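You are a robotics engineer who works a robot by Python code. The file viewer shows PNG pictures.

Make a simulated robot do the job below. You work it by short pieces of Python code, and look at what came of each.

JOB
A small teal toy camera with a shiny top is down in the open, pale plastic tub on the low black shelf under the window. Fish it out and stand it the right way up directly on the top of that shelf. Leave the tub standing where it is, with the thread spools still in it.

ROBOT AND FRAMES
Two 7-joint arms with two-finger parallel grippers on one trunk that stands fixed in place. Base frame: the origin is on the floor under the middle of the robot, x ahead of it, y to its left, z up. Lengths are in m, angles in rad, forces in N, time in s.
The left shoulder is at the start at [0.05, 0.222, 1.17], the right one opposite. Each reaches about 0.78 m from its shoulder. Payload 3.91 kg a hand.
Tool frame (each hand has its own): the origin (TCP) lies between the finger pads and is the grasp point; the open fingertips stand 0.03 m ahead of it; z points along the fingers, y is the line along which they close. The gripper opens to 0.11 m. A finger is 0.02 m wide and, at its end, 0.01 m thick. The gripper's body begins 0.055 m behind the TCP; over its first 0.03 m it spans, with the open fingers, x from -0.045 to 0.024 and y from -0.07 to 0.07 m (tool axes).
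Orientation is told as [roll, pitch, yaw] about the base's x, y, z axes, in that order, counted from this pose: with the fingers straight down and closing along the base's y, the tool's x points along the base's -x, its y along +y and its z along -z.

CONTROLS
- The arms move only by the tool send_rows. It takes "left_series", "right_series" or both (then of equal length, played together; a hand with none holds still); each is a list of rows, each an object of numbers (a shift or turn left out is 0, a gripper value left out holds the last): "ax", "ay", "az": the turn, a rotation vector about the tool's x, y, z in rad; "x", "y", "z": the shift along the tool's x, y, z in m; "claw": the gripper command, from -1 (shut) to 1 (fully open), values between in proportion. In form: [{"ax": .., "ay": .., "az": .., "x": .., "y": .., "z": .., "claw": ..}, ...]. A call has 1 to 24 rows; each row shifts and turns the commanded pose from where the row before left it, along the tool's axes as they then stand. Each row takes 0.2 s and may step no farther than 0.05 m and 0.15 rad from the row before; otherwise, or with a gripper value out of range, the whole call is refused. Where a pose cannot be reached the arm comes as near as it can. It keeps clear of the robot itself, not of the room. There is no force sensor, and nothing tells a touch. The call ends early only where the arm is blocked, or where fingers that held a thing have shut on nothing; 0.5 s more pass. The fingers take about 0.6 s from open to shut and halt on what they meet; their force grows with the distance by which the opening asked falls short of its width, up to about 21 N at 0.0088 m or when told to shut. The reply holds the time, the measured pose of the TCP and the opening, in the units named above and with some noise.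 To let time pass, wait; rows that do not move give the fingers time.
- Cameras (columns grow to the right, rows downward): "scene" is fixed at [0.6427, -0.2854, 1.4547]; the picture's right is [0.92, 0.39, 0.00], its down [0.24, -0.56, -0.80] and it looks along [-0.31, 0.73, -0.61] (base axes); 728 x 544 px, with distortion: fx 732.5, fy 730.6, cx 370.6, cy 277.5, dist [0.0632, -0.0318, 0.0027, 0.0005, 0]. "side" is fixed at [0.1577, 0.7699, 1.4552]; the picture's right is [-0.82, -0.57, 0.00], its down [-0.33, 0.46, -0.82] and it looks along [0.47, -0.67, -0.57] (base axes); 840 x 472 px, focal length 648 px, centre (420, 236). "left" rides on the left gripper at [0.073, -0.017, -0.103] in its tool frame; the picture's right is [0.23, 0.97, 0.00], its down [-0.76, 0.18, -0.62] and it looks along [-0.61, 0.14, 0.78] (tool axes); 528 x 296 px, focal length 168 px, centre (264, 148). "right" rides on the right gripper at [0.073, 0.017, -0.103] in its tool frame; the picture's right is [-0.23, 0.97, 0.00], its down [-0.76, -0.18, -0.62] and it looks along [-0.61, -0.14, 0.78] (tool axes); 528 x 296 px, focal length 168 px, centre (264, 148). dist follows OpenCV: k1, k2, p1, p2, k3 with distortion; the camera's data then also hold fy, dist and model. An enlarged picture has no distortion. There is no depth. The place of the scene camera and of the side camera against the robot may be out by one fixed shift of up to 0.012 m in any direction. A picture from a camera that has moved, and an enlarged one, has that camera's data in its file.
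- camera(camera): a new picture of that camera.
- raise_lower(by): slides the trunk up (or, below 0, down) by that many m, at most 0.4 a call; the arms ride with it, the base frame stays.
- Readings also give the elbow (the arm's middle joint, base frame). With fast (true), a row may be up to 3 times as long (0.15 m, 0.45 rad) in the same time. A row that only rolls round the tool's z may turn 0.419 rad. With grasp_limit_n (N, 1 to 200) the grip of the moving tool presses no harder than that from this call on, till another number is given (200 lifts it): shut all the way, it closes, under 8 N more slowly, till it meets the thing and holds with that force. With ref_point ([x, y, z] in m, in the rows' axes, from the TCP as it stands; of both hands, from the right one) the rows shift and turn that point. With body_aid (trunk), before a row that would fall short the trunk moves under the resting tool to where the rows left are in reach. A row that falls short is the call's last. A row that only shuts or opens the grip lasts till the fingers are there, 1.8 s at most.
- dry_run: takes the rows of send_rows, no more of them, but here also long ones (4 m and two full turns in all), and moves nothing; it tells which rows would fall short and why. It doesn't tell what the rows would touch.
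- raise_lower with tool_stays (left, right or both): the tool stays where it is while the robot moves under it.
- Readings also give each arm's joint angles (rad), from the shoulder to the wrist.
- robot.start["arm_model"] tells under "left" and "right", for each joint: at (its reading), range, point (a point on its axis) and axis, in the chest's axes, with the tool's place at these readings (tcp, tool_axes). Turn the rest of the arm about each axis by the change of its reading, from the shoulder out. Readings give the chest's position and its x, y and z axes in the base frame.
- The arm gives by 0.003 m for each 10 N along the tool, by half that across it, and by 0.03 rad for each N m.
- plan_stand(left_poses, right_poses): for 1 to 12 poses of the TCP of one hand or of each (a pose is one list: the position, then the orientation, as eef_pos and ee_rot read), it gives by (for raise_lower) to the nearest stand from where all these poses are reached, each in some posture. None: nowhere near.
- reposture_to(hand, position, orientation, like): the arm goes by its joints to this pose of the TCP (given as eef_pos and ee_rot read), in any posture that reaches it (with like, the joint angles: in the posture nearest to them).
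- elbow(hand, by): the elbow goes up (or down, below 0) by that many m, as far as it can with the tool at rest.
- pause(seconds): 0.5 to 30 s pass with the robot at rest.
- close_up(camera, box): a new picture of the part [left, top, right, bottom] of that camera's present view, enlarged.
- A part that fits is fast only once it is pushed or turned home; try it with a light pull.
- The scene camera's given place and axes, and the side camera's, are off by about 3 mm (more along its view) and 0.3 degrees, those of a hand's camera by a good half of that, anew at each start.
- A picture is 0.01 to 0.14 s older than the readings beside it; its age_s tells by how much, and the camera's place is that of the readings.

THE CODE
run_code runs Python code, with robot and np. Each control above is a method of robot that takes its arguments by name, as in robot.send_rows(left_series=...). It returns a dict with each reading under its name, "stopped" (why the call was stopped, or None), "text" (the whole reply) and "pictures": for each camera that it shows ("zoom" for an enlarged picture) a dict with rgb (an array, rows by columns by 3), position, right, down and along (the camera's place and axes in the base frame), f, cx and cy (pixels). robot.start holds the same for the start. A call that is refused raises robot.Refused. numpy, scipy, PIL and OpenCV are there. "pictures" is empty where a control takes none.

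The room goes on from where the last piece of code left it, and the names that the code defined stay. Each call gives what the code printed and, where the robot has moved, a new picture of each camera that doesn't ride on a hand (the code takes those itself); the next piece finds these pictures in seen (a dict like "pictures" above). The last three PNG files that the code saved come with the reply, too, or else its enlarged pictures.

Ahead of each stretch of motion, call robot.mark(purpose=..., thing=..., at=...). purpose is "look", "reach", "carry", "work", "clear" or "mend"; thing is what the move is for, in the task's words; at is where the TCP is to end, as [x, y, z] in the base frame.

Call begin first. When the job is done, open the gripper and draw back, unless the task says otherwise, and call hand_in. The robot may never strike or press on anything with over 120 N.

Request:
begin()

```text
The code runs in /workdir/runs/start0.
clock: 0.0
left_eef_pos: [0.3344, 0.3809, 1.1047]
left_ee_rot: [0.0, -0.001, 0.003]
left_grip_width: 0.1101
left_joint angles: [0.026, 2.0, 0.141, 2.014, 2.028, -1.529, 0.461]
left_elbow: [0.0675, 0.491, 1.2958]
right_eef_pos: [0.343, -0.0002, 1.0913]
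right_ee_rot: [0.001, 0.0, 0.003]
right_grip_width: 0.1101
right_joint angles: [1.934, 0.288, -1.569, 1.857, -1.21, 1.573, -1.573]
right_elbow: [0.3228, -0.2896, 1.273]
trunk travel left (down, up): [-0.412, 0.07]
chest position: [-0.0, -0.0001, 1.1699]
chest axes: [[1.0, 0.0004, 0.0], [-0.0004, 1.0, 0.0], [0.0, 0.0, 1.0]]
at 0 s; pictures: scene, side
```

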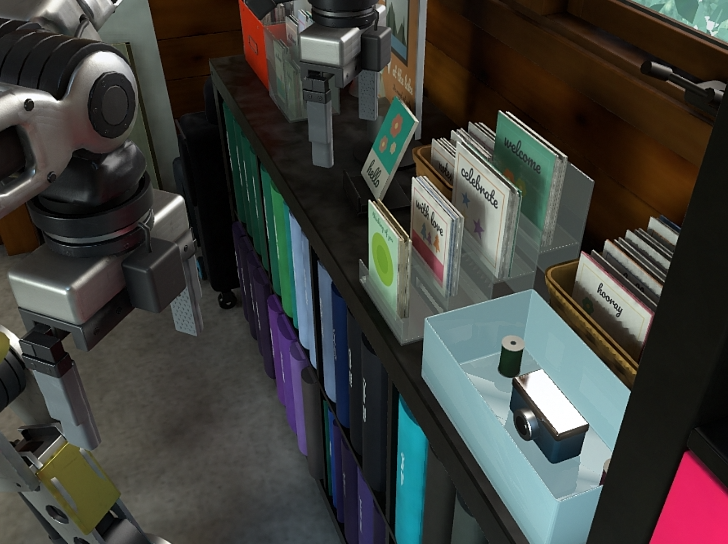

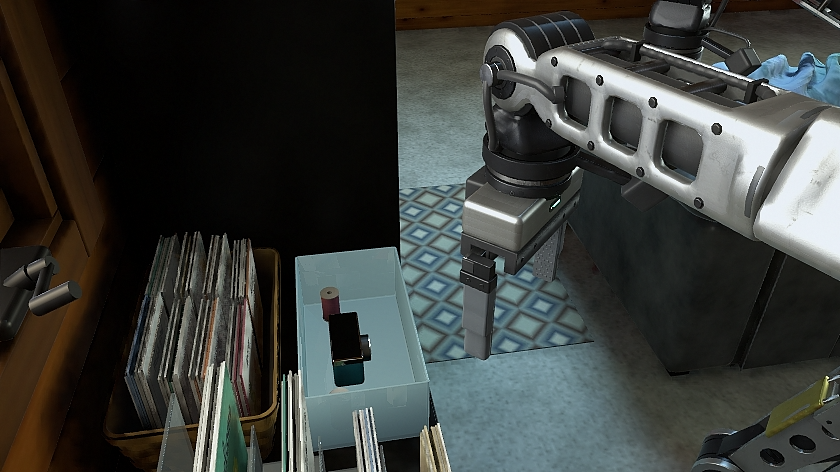

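```python
from PIL import Image
import json
print(robot.start.keys())
print(robot.start['text'])
print(robot.start['arm_model'])
P={}
def save(name,p):
    Image.fromarray(p['rgb']).save(name+'.png'); P[name]=p
    return p
for c in ['scene','side']:
    p=robot.start['pictures'][c]; P[c]=p
    print({k:v for k,v in p.items() if k!='rgb'})
z=robot.close_up(camera='scene',box=[400,260,680,540])['pictures']['zoom']; save('z1',z); print({k:v for k,v in z.items() if k!='rgb'}, z['rgb'].shape)
z=robot.close_up(camera='side',box=[260,230,480,470])['pictures']['zoom']; save('z2',z); print({k:v for k,v in z.items() if k!='rgb'}, z['rgb'].shape)
a=robot.camera(camera='left')['pictures']['left']; b=robot.camera(camera='right')['pictures']['right']
P['l0']=a;P['r0']=b
Image.fromarray(np.vstack([a['rgb'],b['rgb']])).resize((1056,1184),Image.LANCZOS).save('hands.png')
```

```text
dict_keys(['stopped', 'text', 'clock', 'left_eef_pos', 'left_ee_rot', 'left_grip_width', 'left_joint angles', 'left_elbow', 'right_eef_pos', 'right_ee_rot', 'right_grip_width', 'right_joint angles', 'right_elbow', 'trunk travel left (down, up)', 'chest position', 'chest axes', 'pictures', 'arm_model'])
clock: 0.0
left_eef_pos: [0.3344, 0.3809, 1.1047]
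left_ee_rot: [0.0, -0.001, 0.003]
left_grip_width: 0.1101
left_joint angles: [0.026, 2.0, 0.141, 2.014, 2.028, -1.529, 0.461]
left_elbow: [0.0675, 0.491, 1.2958]
right_eef_pos: [0.343, -0.0002, 1.0913]
right_ee_rot: [0.001, 0.0, 0.003]
right_grip_width: 0.1101
right_joint angles: [1.934, 0.288, -1.569, 1.857, -1.21, 1.573, -1.573]
right_elbow: [0.3228, -0.2896, 1.273]
trunk travel left (down, up): [-0.412, 0.07]
chest position: [-0.0, -0.0001, 1.1699]
chest axes: [[1.0, 0.0004, 0.0], [-0.0004, 1.0, 0.0], [0.0, 0.0, 1.0]]
{'left': {'at': [0.02566, 2.0005, 0.1412, 2.01341, 2.02877, -1.52978, 0.46094], 'range': [[-1.15192, 2.96706], [-0.40143, 2.56563], [-2.56563, 2.56563], [0.03491, 2.51327], [-2.86234, 2.86234], [-2.00713, 2.00713], [-3.00197, 3.00197]], 'point': [[0.05, 0.1578, 0.0], [0.05, 0.2222, 0.0], [0.049, 0.3034, 0.0372], [0.0665, 0.4916, 0.127], [0.1574, 0.4668, 0.1322], [0.3328, 0.3802, 0.1243], [0.3329, 0.3801, 0.0693]], 'axis': [[0.0, -1.0, 0.0], [0.9997, 0.0, 0.0257], [0.0107, -0.9091, -0.4164], [0.1637, 0.4124, -0.8962], [-0.896, 0.4424, 0.0399], [-0.4427, -0.8967, -0.0002], [-0.0012, 0.0003, 1.0]], 'slides': [False, False, False, False, False, False, False], 'tcp': [0.3331, 0.3801, -0.0657], 'tool_axes': [[-1.0, -0.0023, -0.0012], [-0.0023, 1.0, -0.0003], [0.0012, -0.0003, -1.0]]}, 'right': {'at': [1.93295, 0.28833, -1.56975, 1.8572, -1.20882, 1.57184, -1.57307], 'range': [[-1.15192, 2.96706], [-0.40143, 2.56563], [-2.56563, 2.56563], [0.03491, 2.51327], [-2.86234, 2.86234], [-2.00713, 2.00713], [-3.00197, 3.00197]], 'point': [[0.05, -0.1578, 0.0], [0.05, -0.2222, 0.0], [0.13, -0.2476, 0.0303], [0.3221, -0.2877, 0.1031], [0.3409, -0.1956, 0.1104], [0.3412, 0.0003, 0.1107], [0.3412, 0.0003, 0.0557]], 'axis': [[0.0, -1.0, 0.0], [0.3544, 0.0, -0.9351], [0.8965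, -0.2843, 0.3397], [-0.3546, -0.001, 0.935], [0.0014, 1.0, 0.0016], [-1.0, 0.0014, -0.0006], [0.0006, 0.0006, -1.0]], 'slides': [False, False, False, False, False, False, False], 'tcp': [0.3413, 0.0004, -0.0793], 'tool_axes': [[-1.0, -0.0009, -0.0006], [-0.0009, 1.0, 0.0006], [0.0006, 0.0006, -1.0]]}}
{'position': array([ 0.6427, -0.2854,  1.4547]), 'right': array([0.9213, 0.3889, 0.    ]), 'down': array([ 0.2358, -0.5587, -0.7951]), 'along': array([-0.3092,  0.7325, -0.6065]), 'f': 732.5, 'cx': 370.6, 'cy': 277.5, 'fy': 730.6, 'dist': array([ 0.0632, -0.0318,  0.0027,  0.0005,  0.    ]), 'model': 'radial', 'age_s': 0.044}
{'position': array([0.1577, 0.7699, 1.4552]), 'right': array([-0.8191, -0.5737,  0.    ]), 'down': array([-0.3252,  0.4643, -0.8238]), 'along': array([ 0.4726, -0.6747, -0.5669]), 'f': 648.4, 'cx': 420.0, 'cy': 236.0, 'age_s': 0.044}
{'position': array([ 0.6427, -0.2854,  1.4547]), 'right': array([0.9213, 0.3889, 0.    ]), 'down': array([ 0.2358, -0.5587, -0.7951]), 'along': array([-0.3092,  0.7325, -0.6065]), 'f': 1429.3, 'cx': 36.8, 'cy': 34.5, 'age_s': 0.044} (543, 728, 3)
{'position': array([0.1577, 0.7699, 1.4552]), 'right': array([-0.8191, -0.5737,  0.    ]), 'down': array([-0.3252,  0.4643, -0.8238]), 'along': array([ 0.4726, -0.6747, -0.5669]), 'f': 1275.2, 'cx': 518.3, 'cy': 11.8, 'age_s': 0.044} (472, 840, 3)
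at 0 s; pictures: z1.png, z2.png, hands.png
```

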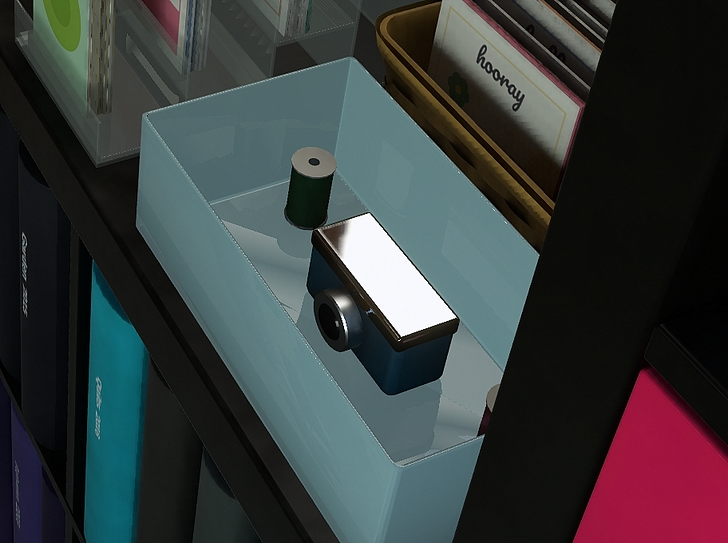

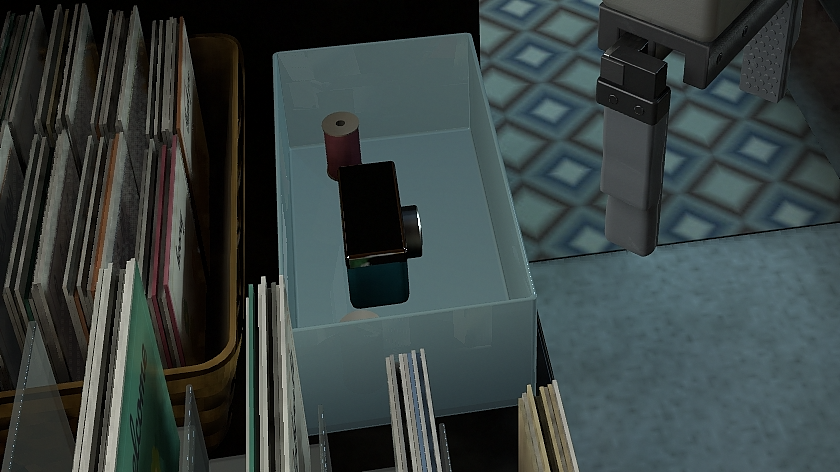

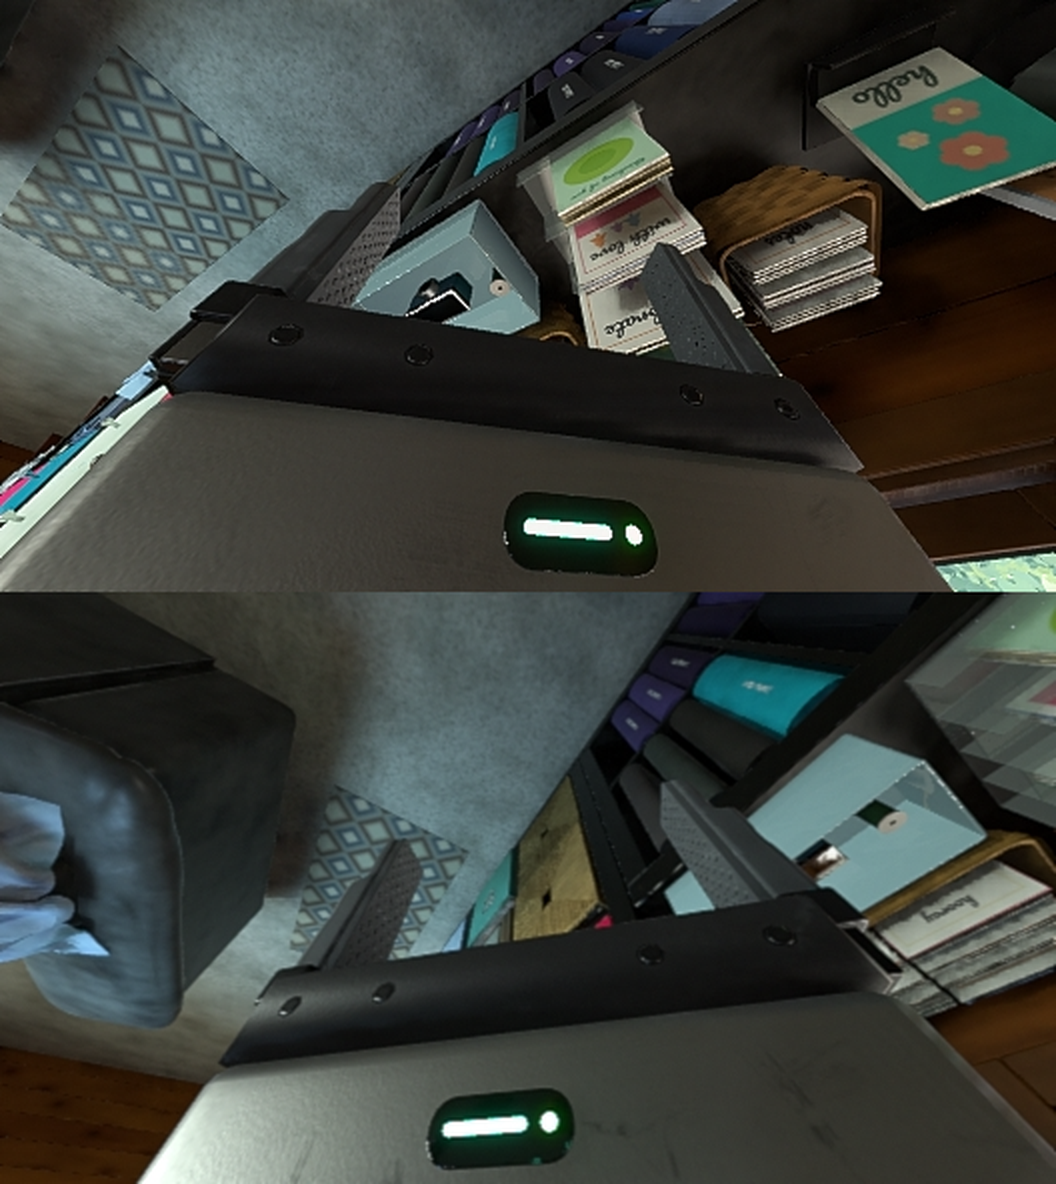

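```python
import cv2
def ray(p,u,v):
    if 'dist' in p and p.get('dist') is not None:
        K=np.array([[p['f'],0,p['cx']],[0,p.get('fy',p['f']),p['cy']],[0,0,1]])
        x,y=cv2.undistortPoints(np.array([[[u,v]]],float),K,np.array(p['dist']))[0,0]
    else:
        x=(u-p['cx'])/p['f']; y=(v-p['cy'])/p['f']
    d=np.array(p['along'])+x*np.array(p['right'])+y*np.array(p['down'])
    return np.array(p['position']),d/np.linalg.norm(d)
def tri(*obs):
    A=np.zeros((3,3));b=np.zeros(3);rs=[ray(*o) for o in obs]
    for o,d in rs:
        M=np.eye(3)-np.outer(d,d);A+=M;b+=M@o
    X=np.linalg.solve(A,b)
    return X,[float(np.linalg.norm(np.cross(X-o,d))) for o,d in rs]
def onz(p,u,v,z):
    o,d=ray(p,u,v);return o+d*(z-o[2])/d[2]
def proj(p,X):
    X=np.atleast_2d(X)-np.array(p['position'])
    c=np.stack([X@p['right'],X@p['down'],X@p['along']],1)
    if 'dist' in p and p.get('dist') is not None:
        K=np.array([[p['f'],0,p['cx']],[0,p.get('fy',p['f']),p['cy']],[0,0,1]])
        return cv2.projectPoints(c,np.zeros(3),np.zeros(3),K,np.array(p['dist']))[0][:,0]
    return np.stack([p['cx']+p['f']*c[:,0]/c[:,2],p['cy']+p['f']*c[:,1]/c[:,2]],1)
np.set_printoptions(precision=4,suppress=True)
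for n,a,b in [('tubFL',(146,113),(535,298)),('tubBL',(352,57),(290,329)),('tubFR',(398,467),(470,33)),
  ('camFL',(317,230),(404,252)),('camBL',(368,213),(348,257)),('camBR',(458,319),(340,167)),('camFR',(402,339),(394,161)),('green',(314,161),(360,322))]:
    print(n,*tri((P['z1'],*a),(P['z2'],*b)))
save('z3',robot.close_up(camera='scene',box=[480,350,620,470])['pictures']['zoom'])
save('z4',robot.close_up(camera='side',box=[290,280,420,400])['pictures']['zoom'])
z=robot.close_up(camera='scene',box=[200,40,560,360])['pictures']['zoom'];P['z5']=z
Image.fromarray((255*(z['rgb']/255.)**0.6).astype(np.uint8)).save('z5.png')
```

```text
tubFL [0.4478 0.3412 0.8971] [0.0014094269532544648, 0.0014094269532546019]
tubBL [0.5489 0.4407 0.8979] [0.0022675504862368977, 0.002267550486236829]
tubFR [0.6383 0.1495 0.8969] [0.0013080686096253054, 0.0013080686096253499]
camFL [0.561  0.326  0.8566] [0.0013726746428653076, 0.0013726746428650472]
camBL [0.5862 0.3509 0.8578] [0.0005636850354480411, 0.0005636850354480455]
camBR [0.6491 0.2883 0.8578] [0.0009565873027162738, 0.0009565873027163197]
camFR [0.623  0.2617 0.8578] [0.0018237543540163656, 0.0018237543540164578]
green [0.5453 0.3863 0.8551] [0.0003029412917718361, 0.00030294129177153785]
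at 0 s; pictures: z3.png, z4.png, z5.png
```

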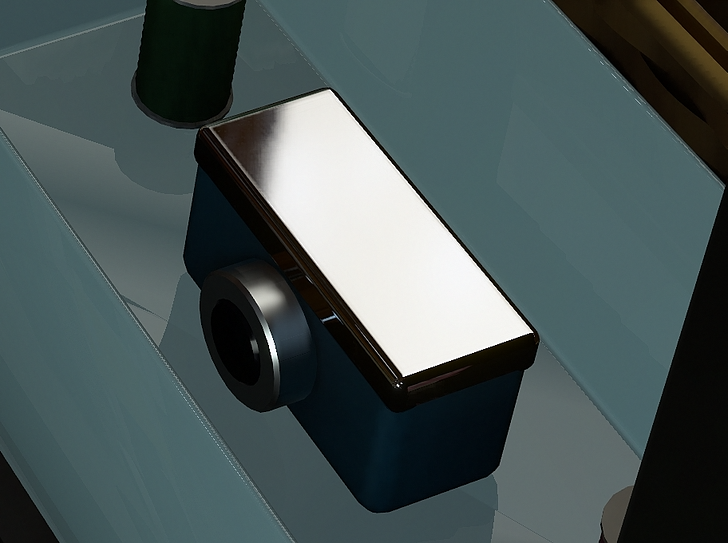

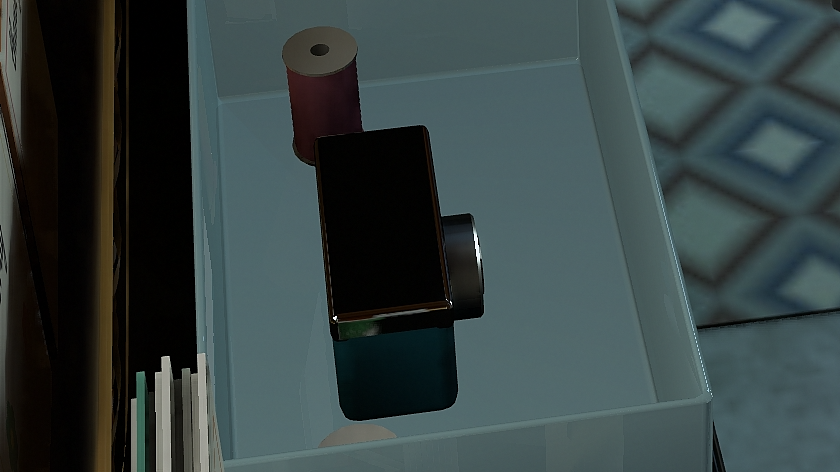

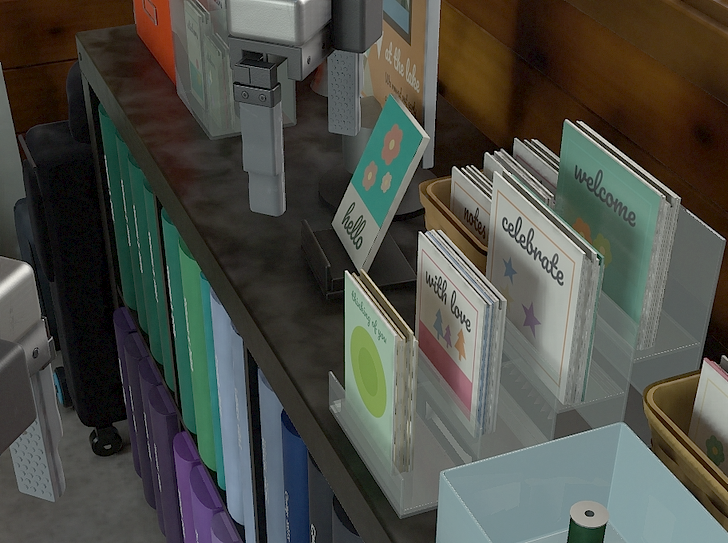

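```python
S=np.array([-1,1,0])/2**.5; D=np.array([1,1,0])/2**.5; Z=np.array([0,0,1.])
def sd(X): X=np.array(X); return np.array([X@S,X@D,X[2]])
def W(s,d,z): return s*S+d*D+z*Z
print('tub bottom FL',sd(tri((P['z1'],137,224),(P['z2'],535,402))[0]))
print('tub inner bottom BL', [sd(onz(P['z1'],334,177,z)) for z in (0.795,0.80,0.805,0.81)])
print('tub outer bottom FL', [sd(onz(P['z1'],137,224,z)) for z in (0.795,0.80,0.805,0.81)])
print('tub inner bottom FR', [sd(onz(P['z4'],579,60,z)) for z in (0.795,0.80,0.805,0.81)])
print('tub inner bottom BR', [sd(onz(P['z4'],219,100,z)) for z in (0.795,0.80,0.805,0.81)])
print('tub rim BR',sd(onz(P['z2'],274,52,0.897)))
print('cam bottom FL',[sd(onz(P['z4'],455,408,z)) for z in (0.795,0.80,0.805,0.81)])
print('cam bottom FR',[sd(onz(P['z3'],378,513,z)) for z in (0.795,0.80,0.805,0.81)])
for n,a,b in [('FL',(203,127),(451,307)),('BL',(331,87),(331,321)),('BR',(539,335),(315,138)),('FR',(400,384),(428,125))]:
    X,e=tri((P['z3'],*a),(P['z4'],*b));print(n,sd(X),e)
print('red',sd(onz(P['z4'],320,50,0.855)),'green',sd([0.5453,0.3863,0.8551]))
def ortho(p,z,s0=-0.45,s1=0.85,d0=0.45,d1=1.0,res=0.001,g=0.6):
    ss=np.arange(s1,s0,-res);dd=np.arange(d1,d0,-res)
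    A,B=np.meshgrid(ss,dd)
    X=A.reshape(-1,1)*S+B.reshape(-1,1)*D+z*Z
    uv=proj(p,X).reshape(*A.shape,2).astype(np.float32)
    im=cv2.remap((255*(p['rgb']/255.)**g).astype(np.uint8),uv[...,0],uv[...,1],cv2.INTER_LINEAR)
    for s in np.arange(-0.4,s1,0.1):
        c=int((s1-s)/res);cv2.line(im,(c,0),(c,im.shape[0]),(255,255,0),1);cv2.putText(im,'%.1f'%s,(c+2,12),0,0.4,(255,255,0))
    for d in np.arange(0.5,d1,0.1):
        r=int((d1-d)/res);cv2.line(im,(0,r),(im.shape[1],r),(255,255,0),1);cv2.putText(im,'%.1f'%d,(2,r-2),0,0.4,(255,255,0))
    return im
Image.fromarray(np.vstack([ortho(P['scene'],0.80),ortho(P['l0'],0.80)])).save('ortho.png')
Image.fromarray((255*(P['side']['rgb']/255.)**0.45).astype(np.uint8)).resize((1260,708)).save('sideg.png')
```

```text
tub bottom FL [-0.075   0.5569  0.804 ]
tub inner bottom BL [array([-0.0769,  0.704 ,  0.795 ]), array([-0.0813,  0.7006,  0.8   ]), array([-0.0856,  0.6972,  0.805 ]), array([-0.09  ,  0.6937,  0.81  ])]
tub outer bottom FL [array([-0.0672,  0.5621,  0.795 ]), array([-0.0716,  0.5598,  0.8   ]), array([-0.0761,  0.5575,  0.805 ]), array([-0.0806,  0.5551,  0.81  ])]
tub inner bottom FR [array([-0.3554,  0.5566,  0.795 ]), array([-0.3495,  0.5574,  0.8   ]), array([-0.3435,  0.5581,  0.805 ]), array([-0.3375,  0.5589,  0.81  ])]
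tub inner bottom BR [array([-0.3557,  0.7002,  0.795 ]), array([-0.3498,  0.6999,  0.8   ]), array([-0.3438,  0.6996,  0.805 ]), array([-0.3378,  0.6992,  0.81  ])]
tub rim BR [-0.3457  0.7019  0.897 ]
cam bottom FL [array([-0.1787,  0.6251,  0.795 ]), array([-0.1741,  0.6253,  0.8   ]), array([-0.1695,  0.6255,  0.805 ]), array([-0.1648,  0.6258,  0.81  ])]
cam bottom FR [array([-0.2463,  0.6373,  0.795 ]), array([-0.2494,  0.6344,  0.8   ]), array([-0.2525,  0.6315,  0.805 ]), array([-0.2556,  0.6286,  0.81  ])]
FL [-0.1657  0.626   0.8571] [0.001417195729358431, 0.0014171957293582893]
BL [-0.1657  0.6642  0.8572] [0.0007939790959442817, 0.0007939790959442758]
BR [-0.2552  0.664   0.8575] [0.0007262442931255183, 0.0007262442931255798]
FR [-0.2554  0.6248  0.8576] [0.0012868424496044878, 0.0012868424496044462]
red [-0.306   0.6588  0.855 ] green [-0.1124  0.6587  0.8551]
at 0 s; pictures: ortho.png, sideg.png
```

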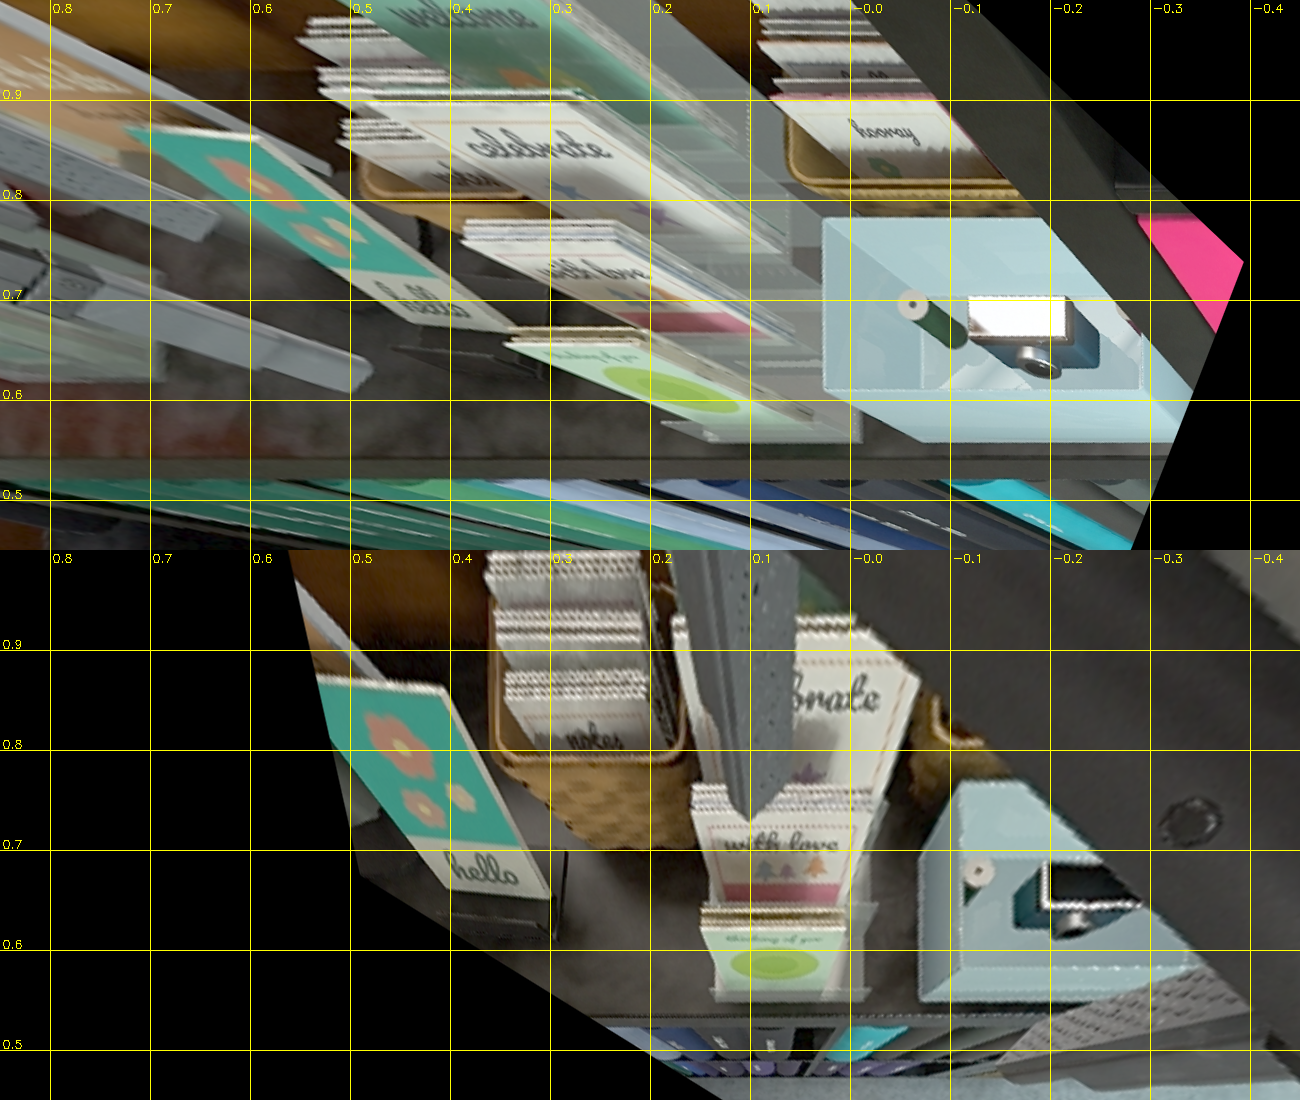

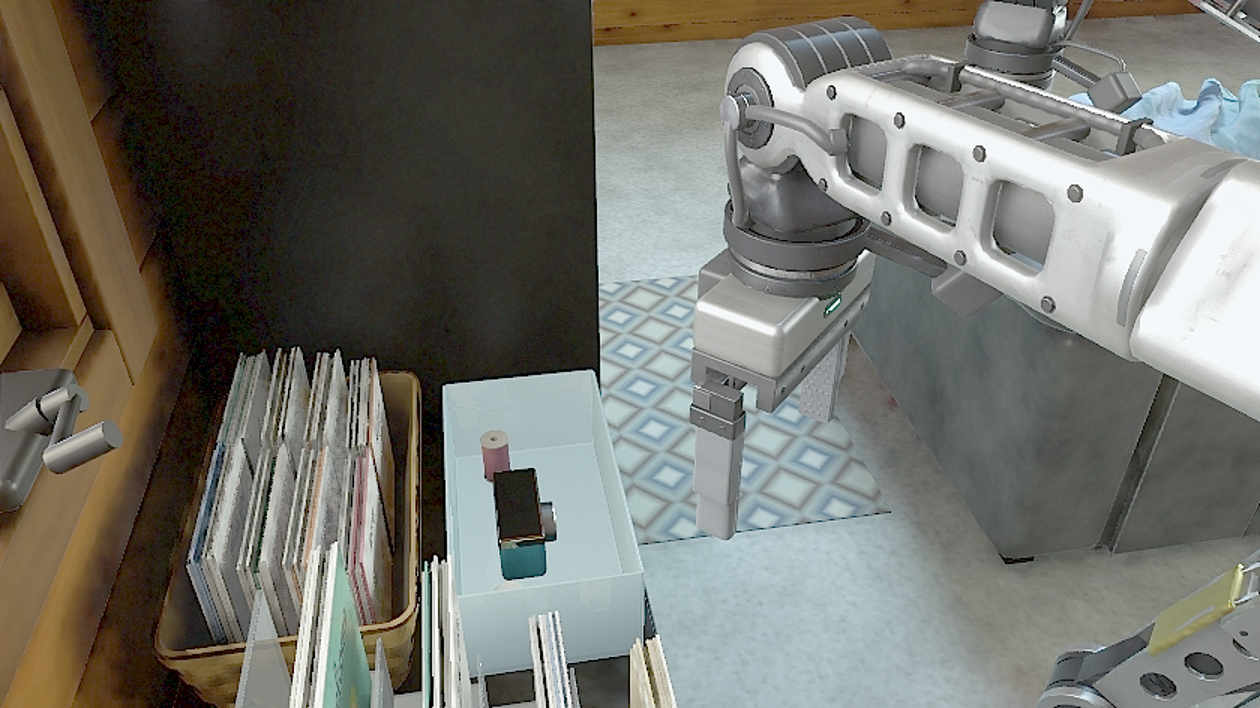

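```python
def gsave(name,p,g=0.6):
    P[name]=p
    im=Image.fromarray((255*(p['rgb']/255.)**g).astype(np.uint8))
    im.save(name+'.png'); print(name,p['rgb'].shape,p['f'],p['cx'],p['cy'])
def up2(name,p,g=0.6):
    # stores a 2x copy with matching camera data
    q=dict(p); q['rgb']=cv2.resize(p['rgb'],None,fx=2,fy=2,interpolation=cv2.INTER_CUBIC)
    q['f']=2*p['f'];q['cx']=2*p['cx'];q['cy']=2*p['cy']
    gsave(name,q,g)
up2('l1',robot.close_up(camera='left',box=[165,92,295,172])['pictures']['zoom'])
up2('r1',robot.close_up(camera='right',box=[350,62,510,162])['pictures']['zoom'])
up2('l2',robot.close_up(camera='left',box=[250,0,480,130])['pictures']['zoom'],0.5)
```

```text
l1 (592, 1056, 3) 1243.2 779.6 414.4
r1 (592, 1056, 3) 994.6 -454.8 509.2
l2 (592, 1056, 3) 765.0 68.0 674.0
at 0 s; pictures: l1.png, r1.png, l2.png
```

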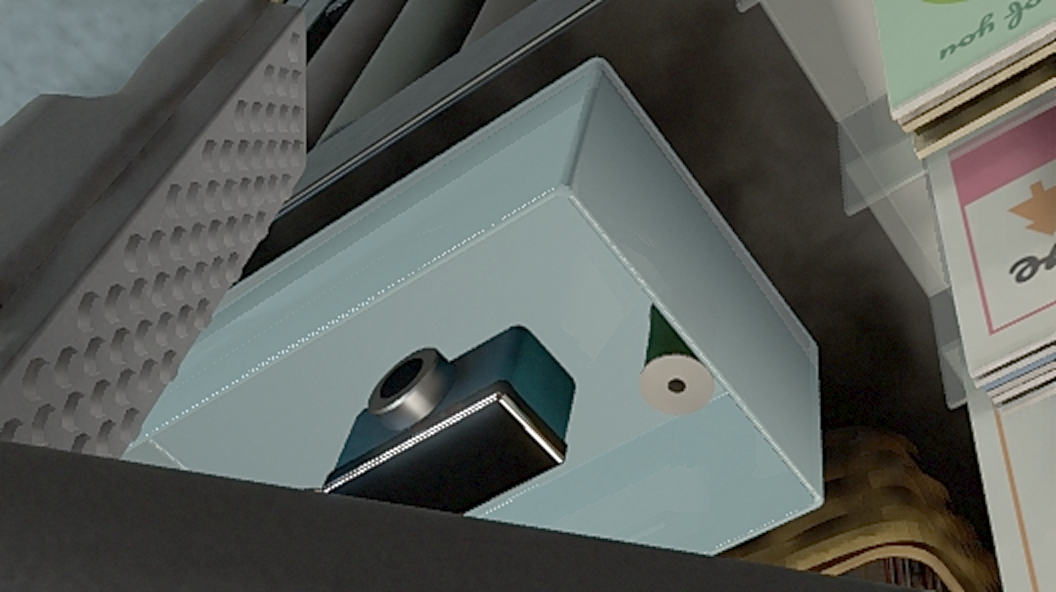

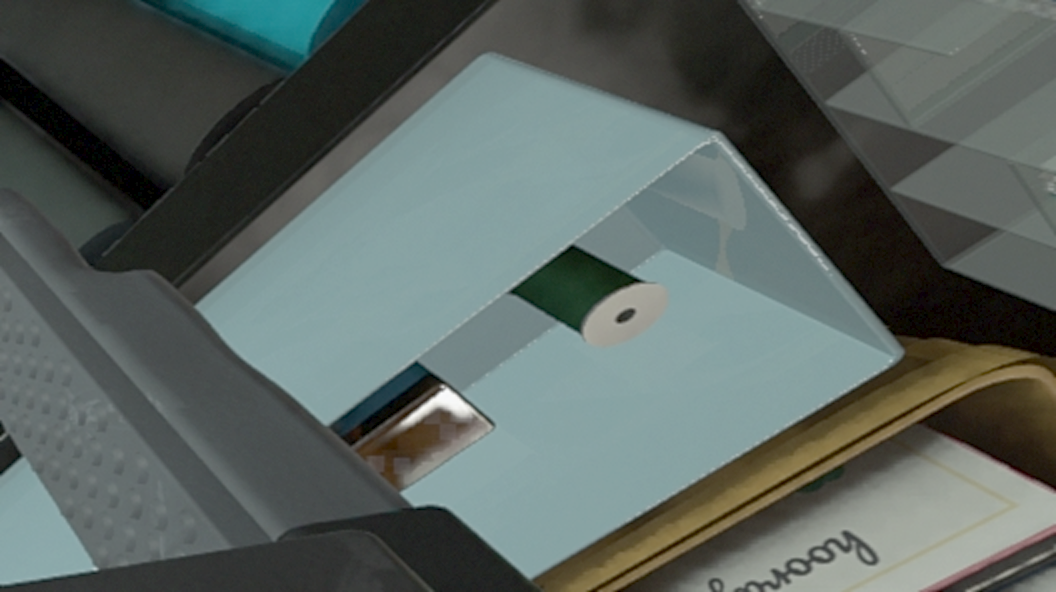

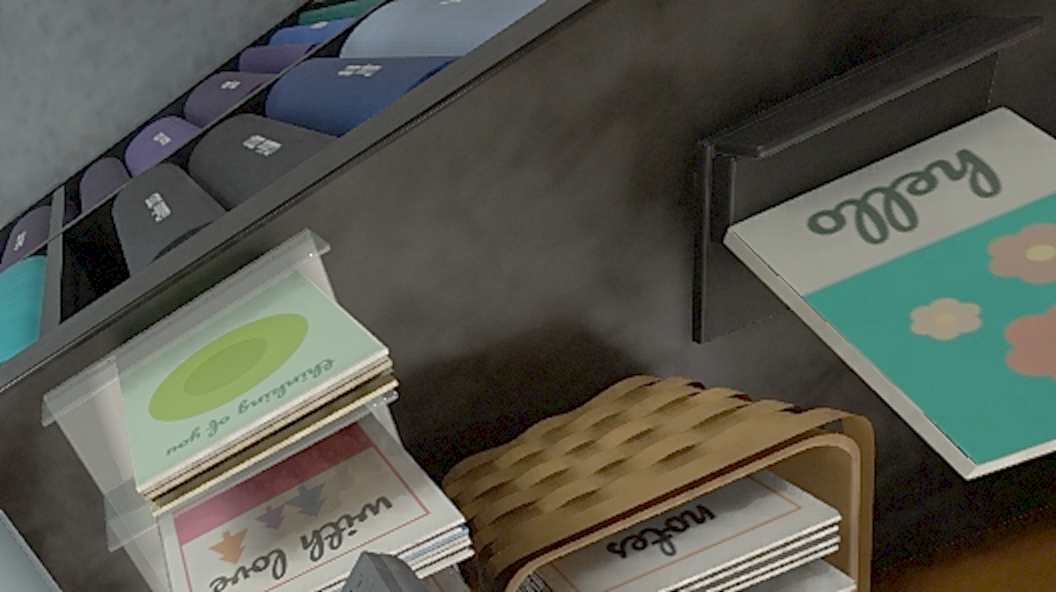

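```python
for n,a,b,ref in [('green',(677,386),(626,316),sd([0.5453,0.3863,0.8551])),('tubFL',(563,187),(716,135),sd([0.4478,0.3412,0.8971])),('tubBL',(822,502),(902,355),sd([0.5489,0.4407,0.8979])),
   ('tubFLb',(598,56),(490,53),np.array([-0.075,0.5569,0.804])),('camFL',(500,393),(443,383),np.array([-0.1657,0.626,0.8571])),('camBL',(564,461),(494,427),np.array([-0.1657,0.6642,0.8572]))]:
    X,e=tri((P['l1'],*a),(P['r1'],*b));print(n,sd(X),np.round(e,4),'diff',sd(X)-ref)
print('camFR from l1',sd(onz(P['l1'],322,491,0.857)))
for n,a,b in [('hello TR',(972,478),(431,137)),('hello BL',(1002,107),(332,223)),('green card TL',(388,349),(345,271)),('green card TR',(139,492),(396,336)),('love TL',(465,521),(419,232)),('rack lip L',(308,229),(330,408)),('stand FR',(699,143),(327,298)),('stand BR',(697,341),(416,282))]:
    X,e=tri((P['l2'],*a),(P['z5'],*b));print(n,sd(X),np.round(e,4))
for n,a in [('edge',(590,3)),('edge',(300,186)),('edge',(5,388)),('rack',(308,229)),('stand',(697,143)),('stand',(694,341)),('basket',(640,376))]:
    print(n,sd(onz(P['l2'],*a,0.80)))
gsave('z6',robot.close_up(camera='scene',box=[0,130,260,460])['pictures']['zoom'],0.7)
gsave('z7',robot.close_up(camera='side',box=[430,120,700,370])['pictures']['zoom'],0.7)
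gsave('z8',robot.close_up(camera='scene',box=[240,0,440,180])['pictures']['zoom'],0.7)
```

```text
green [-0.1086  0.6589  0.8412] [0.0013 0.0013] diff [ 0.0038  0.0001 -0.0139]
tubFL [-0.073  0.555  0.887] [0.0014 0.0014] diff [ 0.0024 -0.0029 -0.0101]
tubBL [-0.0729  0.7022  0.885 ] [0.0012 0.0012] diff [ 0.0036  0.0025 -0.0129]
tubFLb [-0.0728  0.5538  0.7952] [0.0016 0.0016] diff [ 0.0022 -0.0031 -0.0088]
camFL [-0.1641  0.6246  0.8448] [0.0009 0.0009] diff [ 0.0016 -0.0014 -0.0123]
camBL [-0.1644  0.6633  0.8455] [0.0013 0.0013] diff [ 0.0013 -0.0009 -0.0117]
camFR from l1 [-0.2434  0.6186  0.857 ]
hello TR [0.2865 0.7132 0.9548] [0.0062 0.0062]
hello BL [0.3765 0.6497 0.8357] [0.0052 0.0052]
green card TL [0.1234 0.5631 0.9426] [0.0037 0.0037]
green card TR [0.0281 0.5652 0.9405] [0.0034 0.0034]
love TL [0.1258 0.6278 0.9614] [0.004 0.004]
rack lip L [0.1346 0.5534 0.8023] [0.0036 0.0036]
stand FR [0.2884 0.6102 0.8088] [0.0043 0.0043]
stand BR [0.2814 0.7012 0.8084] [0.0045 0.0045]
edge [0.2602 0.5344 0.8   ]
edge [0.1385 0.5322 0.8   ]
edge [-0.0264  0.5361  0.8   ]
rack [0.1354 0.5503 0.8   ]
stand [0.2924 0.6088 0.8   ]
stand [0.2835 0.7004 0.8   ]
basket [0.2581 0.705  0.8   ]
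z6 (543, 728, 3) 1207.4 612.9 243.2
z7 (472, 840, 3) 1224.2 146.2 219.0
z8 (543, 728, 3) 2220.2 456.3 838.6
at 0 s; pictures: z6.png, z7.png, z8.png
```

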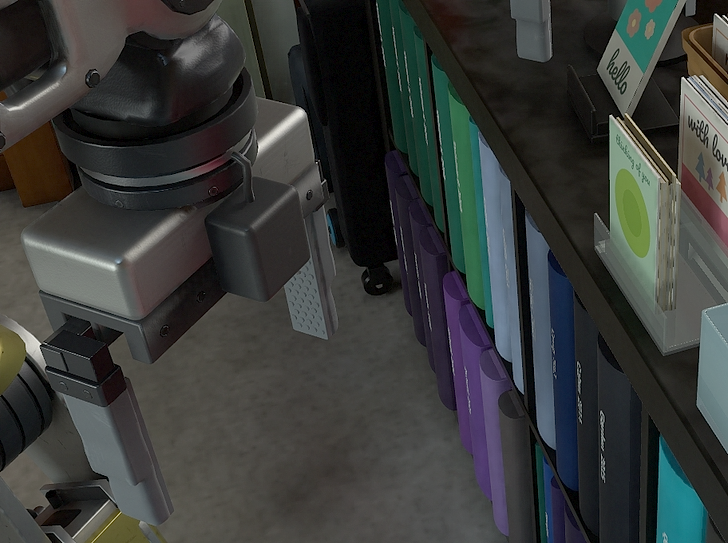

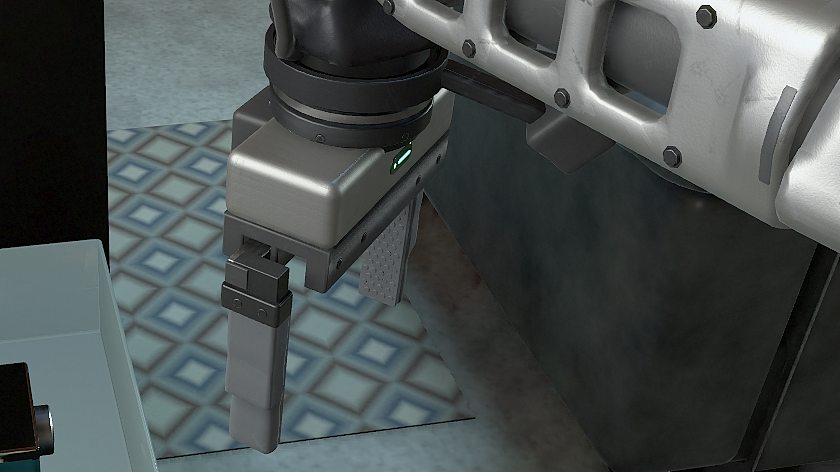

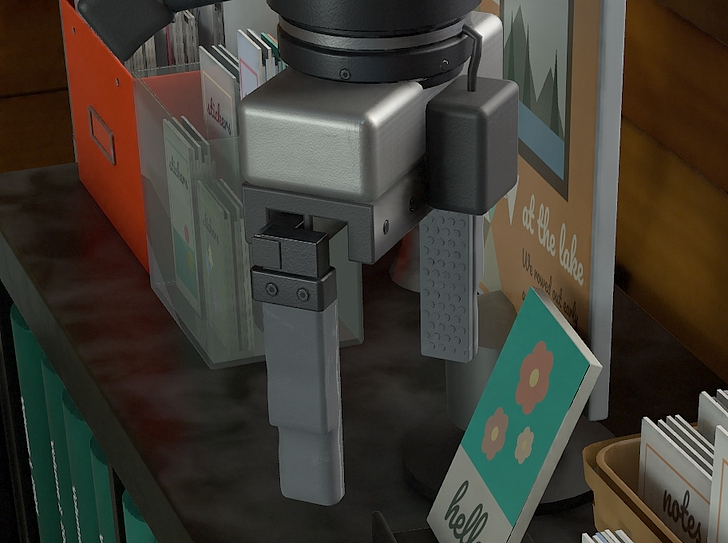

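```python
from scipy.spatial.transform import Rotation as Rot, Slerp
R0=np.diag([-1.,1,-1])
def Rof(rpy): return Rot.from_euler('xyz',rpy).as_matrix()@R0
st=robot.start
pL=np.array(st['left_eef_pos']);RL=Rof(st['left_ee_rot'])
for sy in (1,-1):
    for sx in (0.01,-0.01):
        X=pL+RL@np.array([sx,sy*0.055,0.03])
        print(sy,sx,proj(P['z8'],X),proj(P['z7'],X),'| shifted',proj(P['z8'],X+[0.001,-0.001,0.010]),proj(P['z7'],X+[0.001,-0.001,0.010]))
pR=np.array(st['right_eef_pos']);RR=Rof(st['right_ee_rot'])
for sx in (0.01,-0.01):
    X=pR+RR@np.array([sx,0.055,0.03]);print(proj(P['z6'],X),proj(P['z6'],X+[0.001,-0.001,0.010]))
def rows_from(p,R,poses):
    rows=[]
    for q,Q,c in poses:
        dp=R.T@(np.array(q)-p); rv=Rot.from_matrix(R.T@Q).as_rotvec()
        r=dict(x=float(dp[0]),y=float(dp[1]),z=float(dp[2]),ax=float(rv[0]),ay=float(rv[1]),az=float(rv[2]))
        if c is not None: r['claw']=float(c)
        rows.append(r);p=np.array(q);R=Q
    return rows
Rg=Rof([0,0,np.pi/4])
G=W(-0.209,0.644,0.838)
print(G)
poses=[(W(-0.209,0.644,0.97),Rg,None),(G,Rg,None),(W(-0.209,0.644,0.98),Rg,None),(W(0.0,0.58,1.04),Rg,None),(W(0.22,0.59,1.04),Rg,None),(W(0.22,0.59,0.835),Rg,None)]
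print(robot.dry_run(left_series=rows_from(pL,RL,poses))['text'])
print(robot.plan_stand(left_poses=[list(map(float,q))+[0,0,np.pi/4] for q,_,_ in poses])['text'])
```

```text
1 0.01 [[422.9626 383.0061]] [[276.2028 464.4217]] | shifted [[424.0743 360.5084]] [[276.7606 445.1278]]
1 -0.01 [[470.848  391.8859]] [[235.9176 445.043 ]] | shifted [[472.371 369.299]] [[236.1182 425.9277]]
-1 0.01 [[298.0677 511.598 ]] [[389.395  328.2536]] | shifted [[298.1425 487.9292]] [[390.7504 310.3491]]
-1 -0.01 [[349.9701 522.4346]] [[352.3109 313.3835]] | shifted [[350.5287 498.6759]] [[353.3651 295.6476]]
[[295.9828 345.8484]] [[293.1909 332.1246]]
[[331.19   356.7308]] [[328.8068 342.9949]]
[0.6032 0.3076 0.838 ]
left hand would fall short: row 1, 2, 3 (row 1: joint 1, 2 at its end (1 is at the shoulder); short by 0.045 m and 0.105 rad; another posture of the arm reaches the last pose; with body_aid the robot looks for a place from which the rows are in reach)
by: None
at 0 s; pictures: scene, side
```

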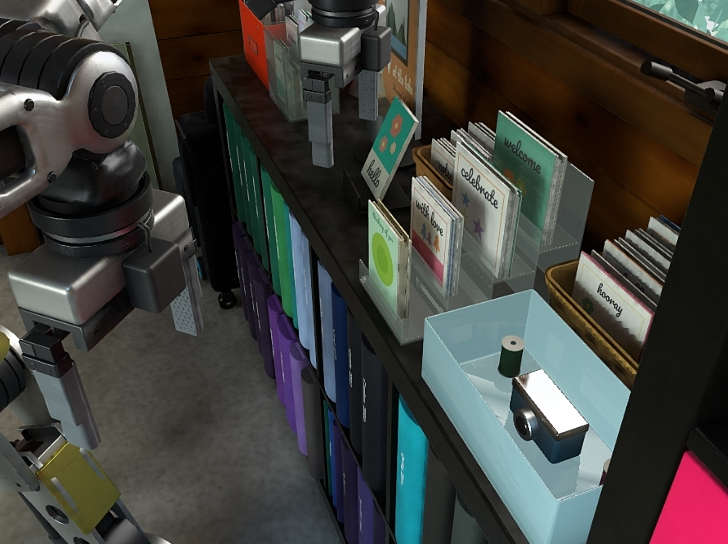

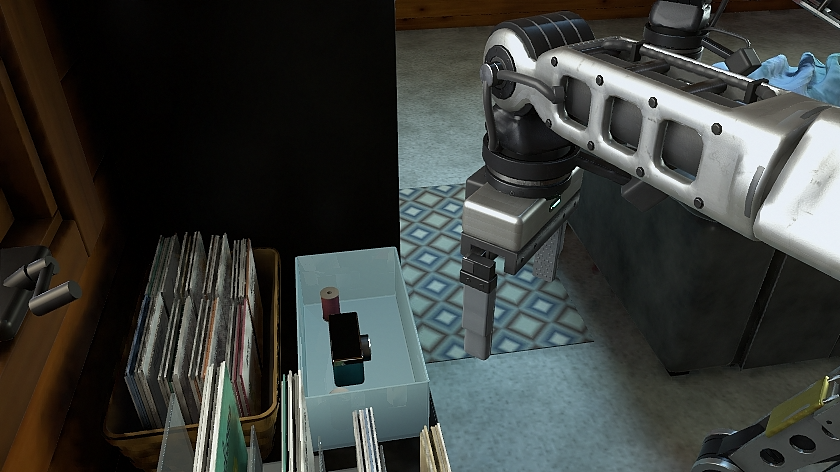

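```python
from scipy.optimize import least_squares
AM=robot.start['arm_model']
def fk(h,q,chest=np.array([0,0,1.17])):
    m=AM[h];R=np.eye(3);t=np.zeros(3);pts=[]
    for i in range(7):
        a=np.array(m['axis'][i]);a=a/np.linalg.norm(a);p=np.array(m['point'][i])
        pts.append(R@p+t+chest)
        Ri=Rot.from_rotvec(a*(q[i]-m['at'][i])).as_matrix()
        t=t+R@(p-Ri@p);R=R@Ri
    return R@np.array(m['tcp'])+t+chest,R@np.array(m['tool_axes']).T,np.array(pts)
def ik(h,p,R,q0,chest=np.array([0,0,1.17]),w=1e-3):
    lo,hi=np.array(AM[h]['range']).T
    def f(q):
        a,A,_=fk(h,q,chest);return np.r_[a-p,0.3*Rot.from_matrix(A@R.T).as_rotvec(),w*(q-q0)]
    r=least_squares(f,np.clip(q0,lo+1e-3,hi-1e-3),bounds=(lo,hi));return r.x,np.linalg.norm(r.fun[:6])
qL=np.array(st['left_joint angles'])
def Rt(tilt,yaw=45): return Rof([0,-np.radians(tilt),np.radians(yaw)])
print(Rt(10)[:,2])
for tilt in (0,5,10,15,20):
    for z in (0.83,0.96):
        p=W(-0.209,0.644,z)
        for q0 in (qL,np.array([1.5,0.5,1.57,1.0,1.5,-1.5,0.5]),np.array([1.2,0.5,-1.57,1.0,1.5,-1.5,0.5])):
            q,e=ik('left',p,Rt(tilt),q0);pts=fk('left',q)[2]
            print(tilt,z,q.round(2),round(e,4),'elbow',pts[3].round(3),'dist',np.linalg.norm(pts[5]-pts[1]).round(3))
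    print(tilt,robot.plan_stand(left_poses=[list(map(float,W(-0.209,0.644,z)))+[0,-np.radians(tilt),np.pi/4] for z in (0.83,0.96)])['text'].split('\n')[0])
```

```text
[ 0.1228  0.1228 -0.9848]
0 0.83 [-1.15  2.57  0.41  1.36  2.27 -0.71  1.08] 0.0998 elbow [0.289 0.378 1.257] dist 0.481
0 0.83 [ 1.08  0.14  0.05  0.46  0.02 -1.54  0.64] 0.0 elbow [0.319 0.265 1.048] dist 0.579
0 0.83 [ 1.29  0.37 -1.51  0.46  1.49 -1.32  0.87] 0.0 elbow [0.324 0.312 1.093] dist 0.579
0 0.96 [-1.15  2.57  0.67  1.14  2.21 -1.11  1.06] 0.0424 elbow [0.291 0.374 1.26 ] dist 0.515
0 0.96 [ 1.16  0.18 -0.05  0.75  0.13 -1.91  0.68] 0.0 elbow [0.327 0.276 1.073] dist 0.56
0 0.96 [ 1.5   0.52 -1.48  0.75  1.49 -1.57  1.01] 0.0 elbow [0.318 0.352 1.153] dist 0.56
0 by: None
5 0.83 [-1.15  2.57  0.42  1.39  2.13 -0.68  1.2 ] 0.0947 elbow [0.289 0.377 1.257] dist 0.475
5 0.83 [ 0.97  0.13  0.02  0.66  0.01 -1.57  0.67] 0.0 elbow [0.305 0.262 1.02 ] dist 0.567
5 0.83 [ 1.29  0.46 -1.53  0.66  1.4  -1.27  1.02] 0.0 elbow [0.315 0.335 1.093] dist 0.567
5 0.96 [-1.15  2.57  0.69  1.17  2.1  -1.08  1.13] 0.0357 elbow [0.291 0.374 1.26 ] dist 0.51
5 0.96 [ 1.1   0.19 -0.09  0.88  0.12 -1.91  0.71] 0.0 elbow [0.319 0.277 1.054] dist 0.547
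5 0.96 [ 1.5   0.57 -1.48  0.88  1.41 -1.53  1.1 ] 0.0 elbow [0.311 0.365 1.152] dist 0.547
5 by: -0.1
10 0.83 [-1.15  2.57  0.43  1.42  1.98 -0.65  1.33] 0.0909 elbow [0.29  0.377 1.257] dist 0.469
10 0.83 [ 0.89  0.13 -0.01  0.8  -0.02 -1.56  0.7 ] 0.0 elbow [0.293 0.259 1.001] dist 0.555
10 0.83 [ 1.28  0.51 -1.54  0.8   1.3  -1.24  1.14] 0.0 elbow [0.309 0.349 1.093] dist 0.555
10 0.96 [-1.15  2.57  0.71  1.22  1.98 -1.05  1.22] 0.03 elbow [0.291 0.373 1.261] dist 0.503
10 0.96 [ 1.04  0.2  -0.13  0.99  0.1  -1.9   0.73] 0.0 elbow [0.312 0.278 1.039] dist 0.534
10 0.96 [ 1.49  0.6  -1.49  0.99  1.33 -1.5   1.18] 0.0 elbow [0.306 0.375 1.15 ] dist 0.534
10 by: -0.1
15 0.83 [-1.15  2.57  0.44  1.46  1.81 -0.64  1.48] 0.0883 elbow [0.29  0.377 1.257] dist 0.463
15 0.83 [ 0.83  0.12 -0.04  0.91 -0.06 -1.54  0.73] 0.0 elbow [0.281 0.257 0.985] dist 0.544
15 0.83 [ 1.27  0.54 -1.55  0.91  1.19 -1.21  1.25] 0.0 elbow [0.304 0.358 1.091] dist 0.544
15 0.96 [-1.15  2.57  0.72  1.26  1.86 -1.02  1.32] 0.0254 elbow [0.291 0.373 1.261] dist 0.496
15 0.96 [ 0.99  0.2  -0.16  1.09  0.07 -1.87  0.75] 0.0 elbow [0.305 0.28  1.026] dist 0.521
15 0.96 [ 1.48  0.63 -1.49  1.09  1.24 -1.48  1.25] 0.0 elbow [0.301 0.382 1.148] dist 0.522
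15 by: -0.1
20 0.83 [-1.15  2.57  0.44  1.5   1.64 -0.64  1.63] 0.0871 elbow [0.29  0.377 1.257] dist 0.457
20 0.83 [ 0.77  0.12 -0.06  1.   -0.11 -1.51  0.76] 0.0 elbow [0.271 0.255 0.972] dist 0.534
20 0.83 [ 1.25  0.56 -1.55  1.    1.07 -1.2   1.35] 0.0 elbow [0.299 0.364 1.088] dist 0.534
20 0.96 [-1.15  2.57  0.72  1.31  1.73 -1.01  1.43] 0.022 elbow [0.291 0.373 1.261] dist 0.488
20 0.96 [ 0.94  0.21 -0.18  1.18  0.03 -1.85  0.77] 0.0 elbow [0.297 0.28  1.014] dist 0.51
20 0.96 [ 1.46  0.65 -1.48  1.17  1.14 -1.47  1.32] 0.0 elbow [0.297 0.387 1.144] dist 0.51
20 by: -0.1
at 0 s; pictures: scene, side
```

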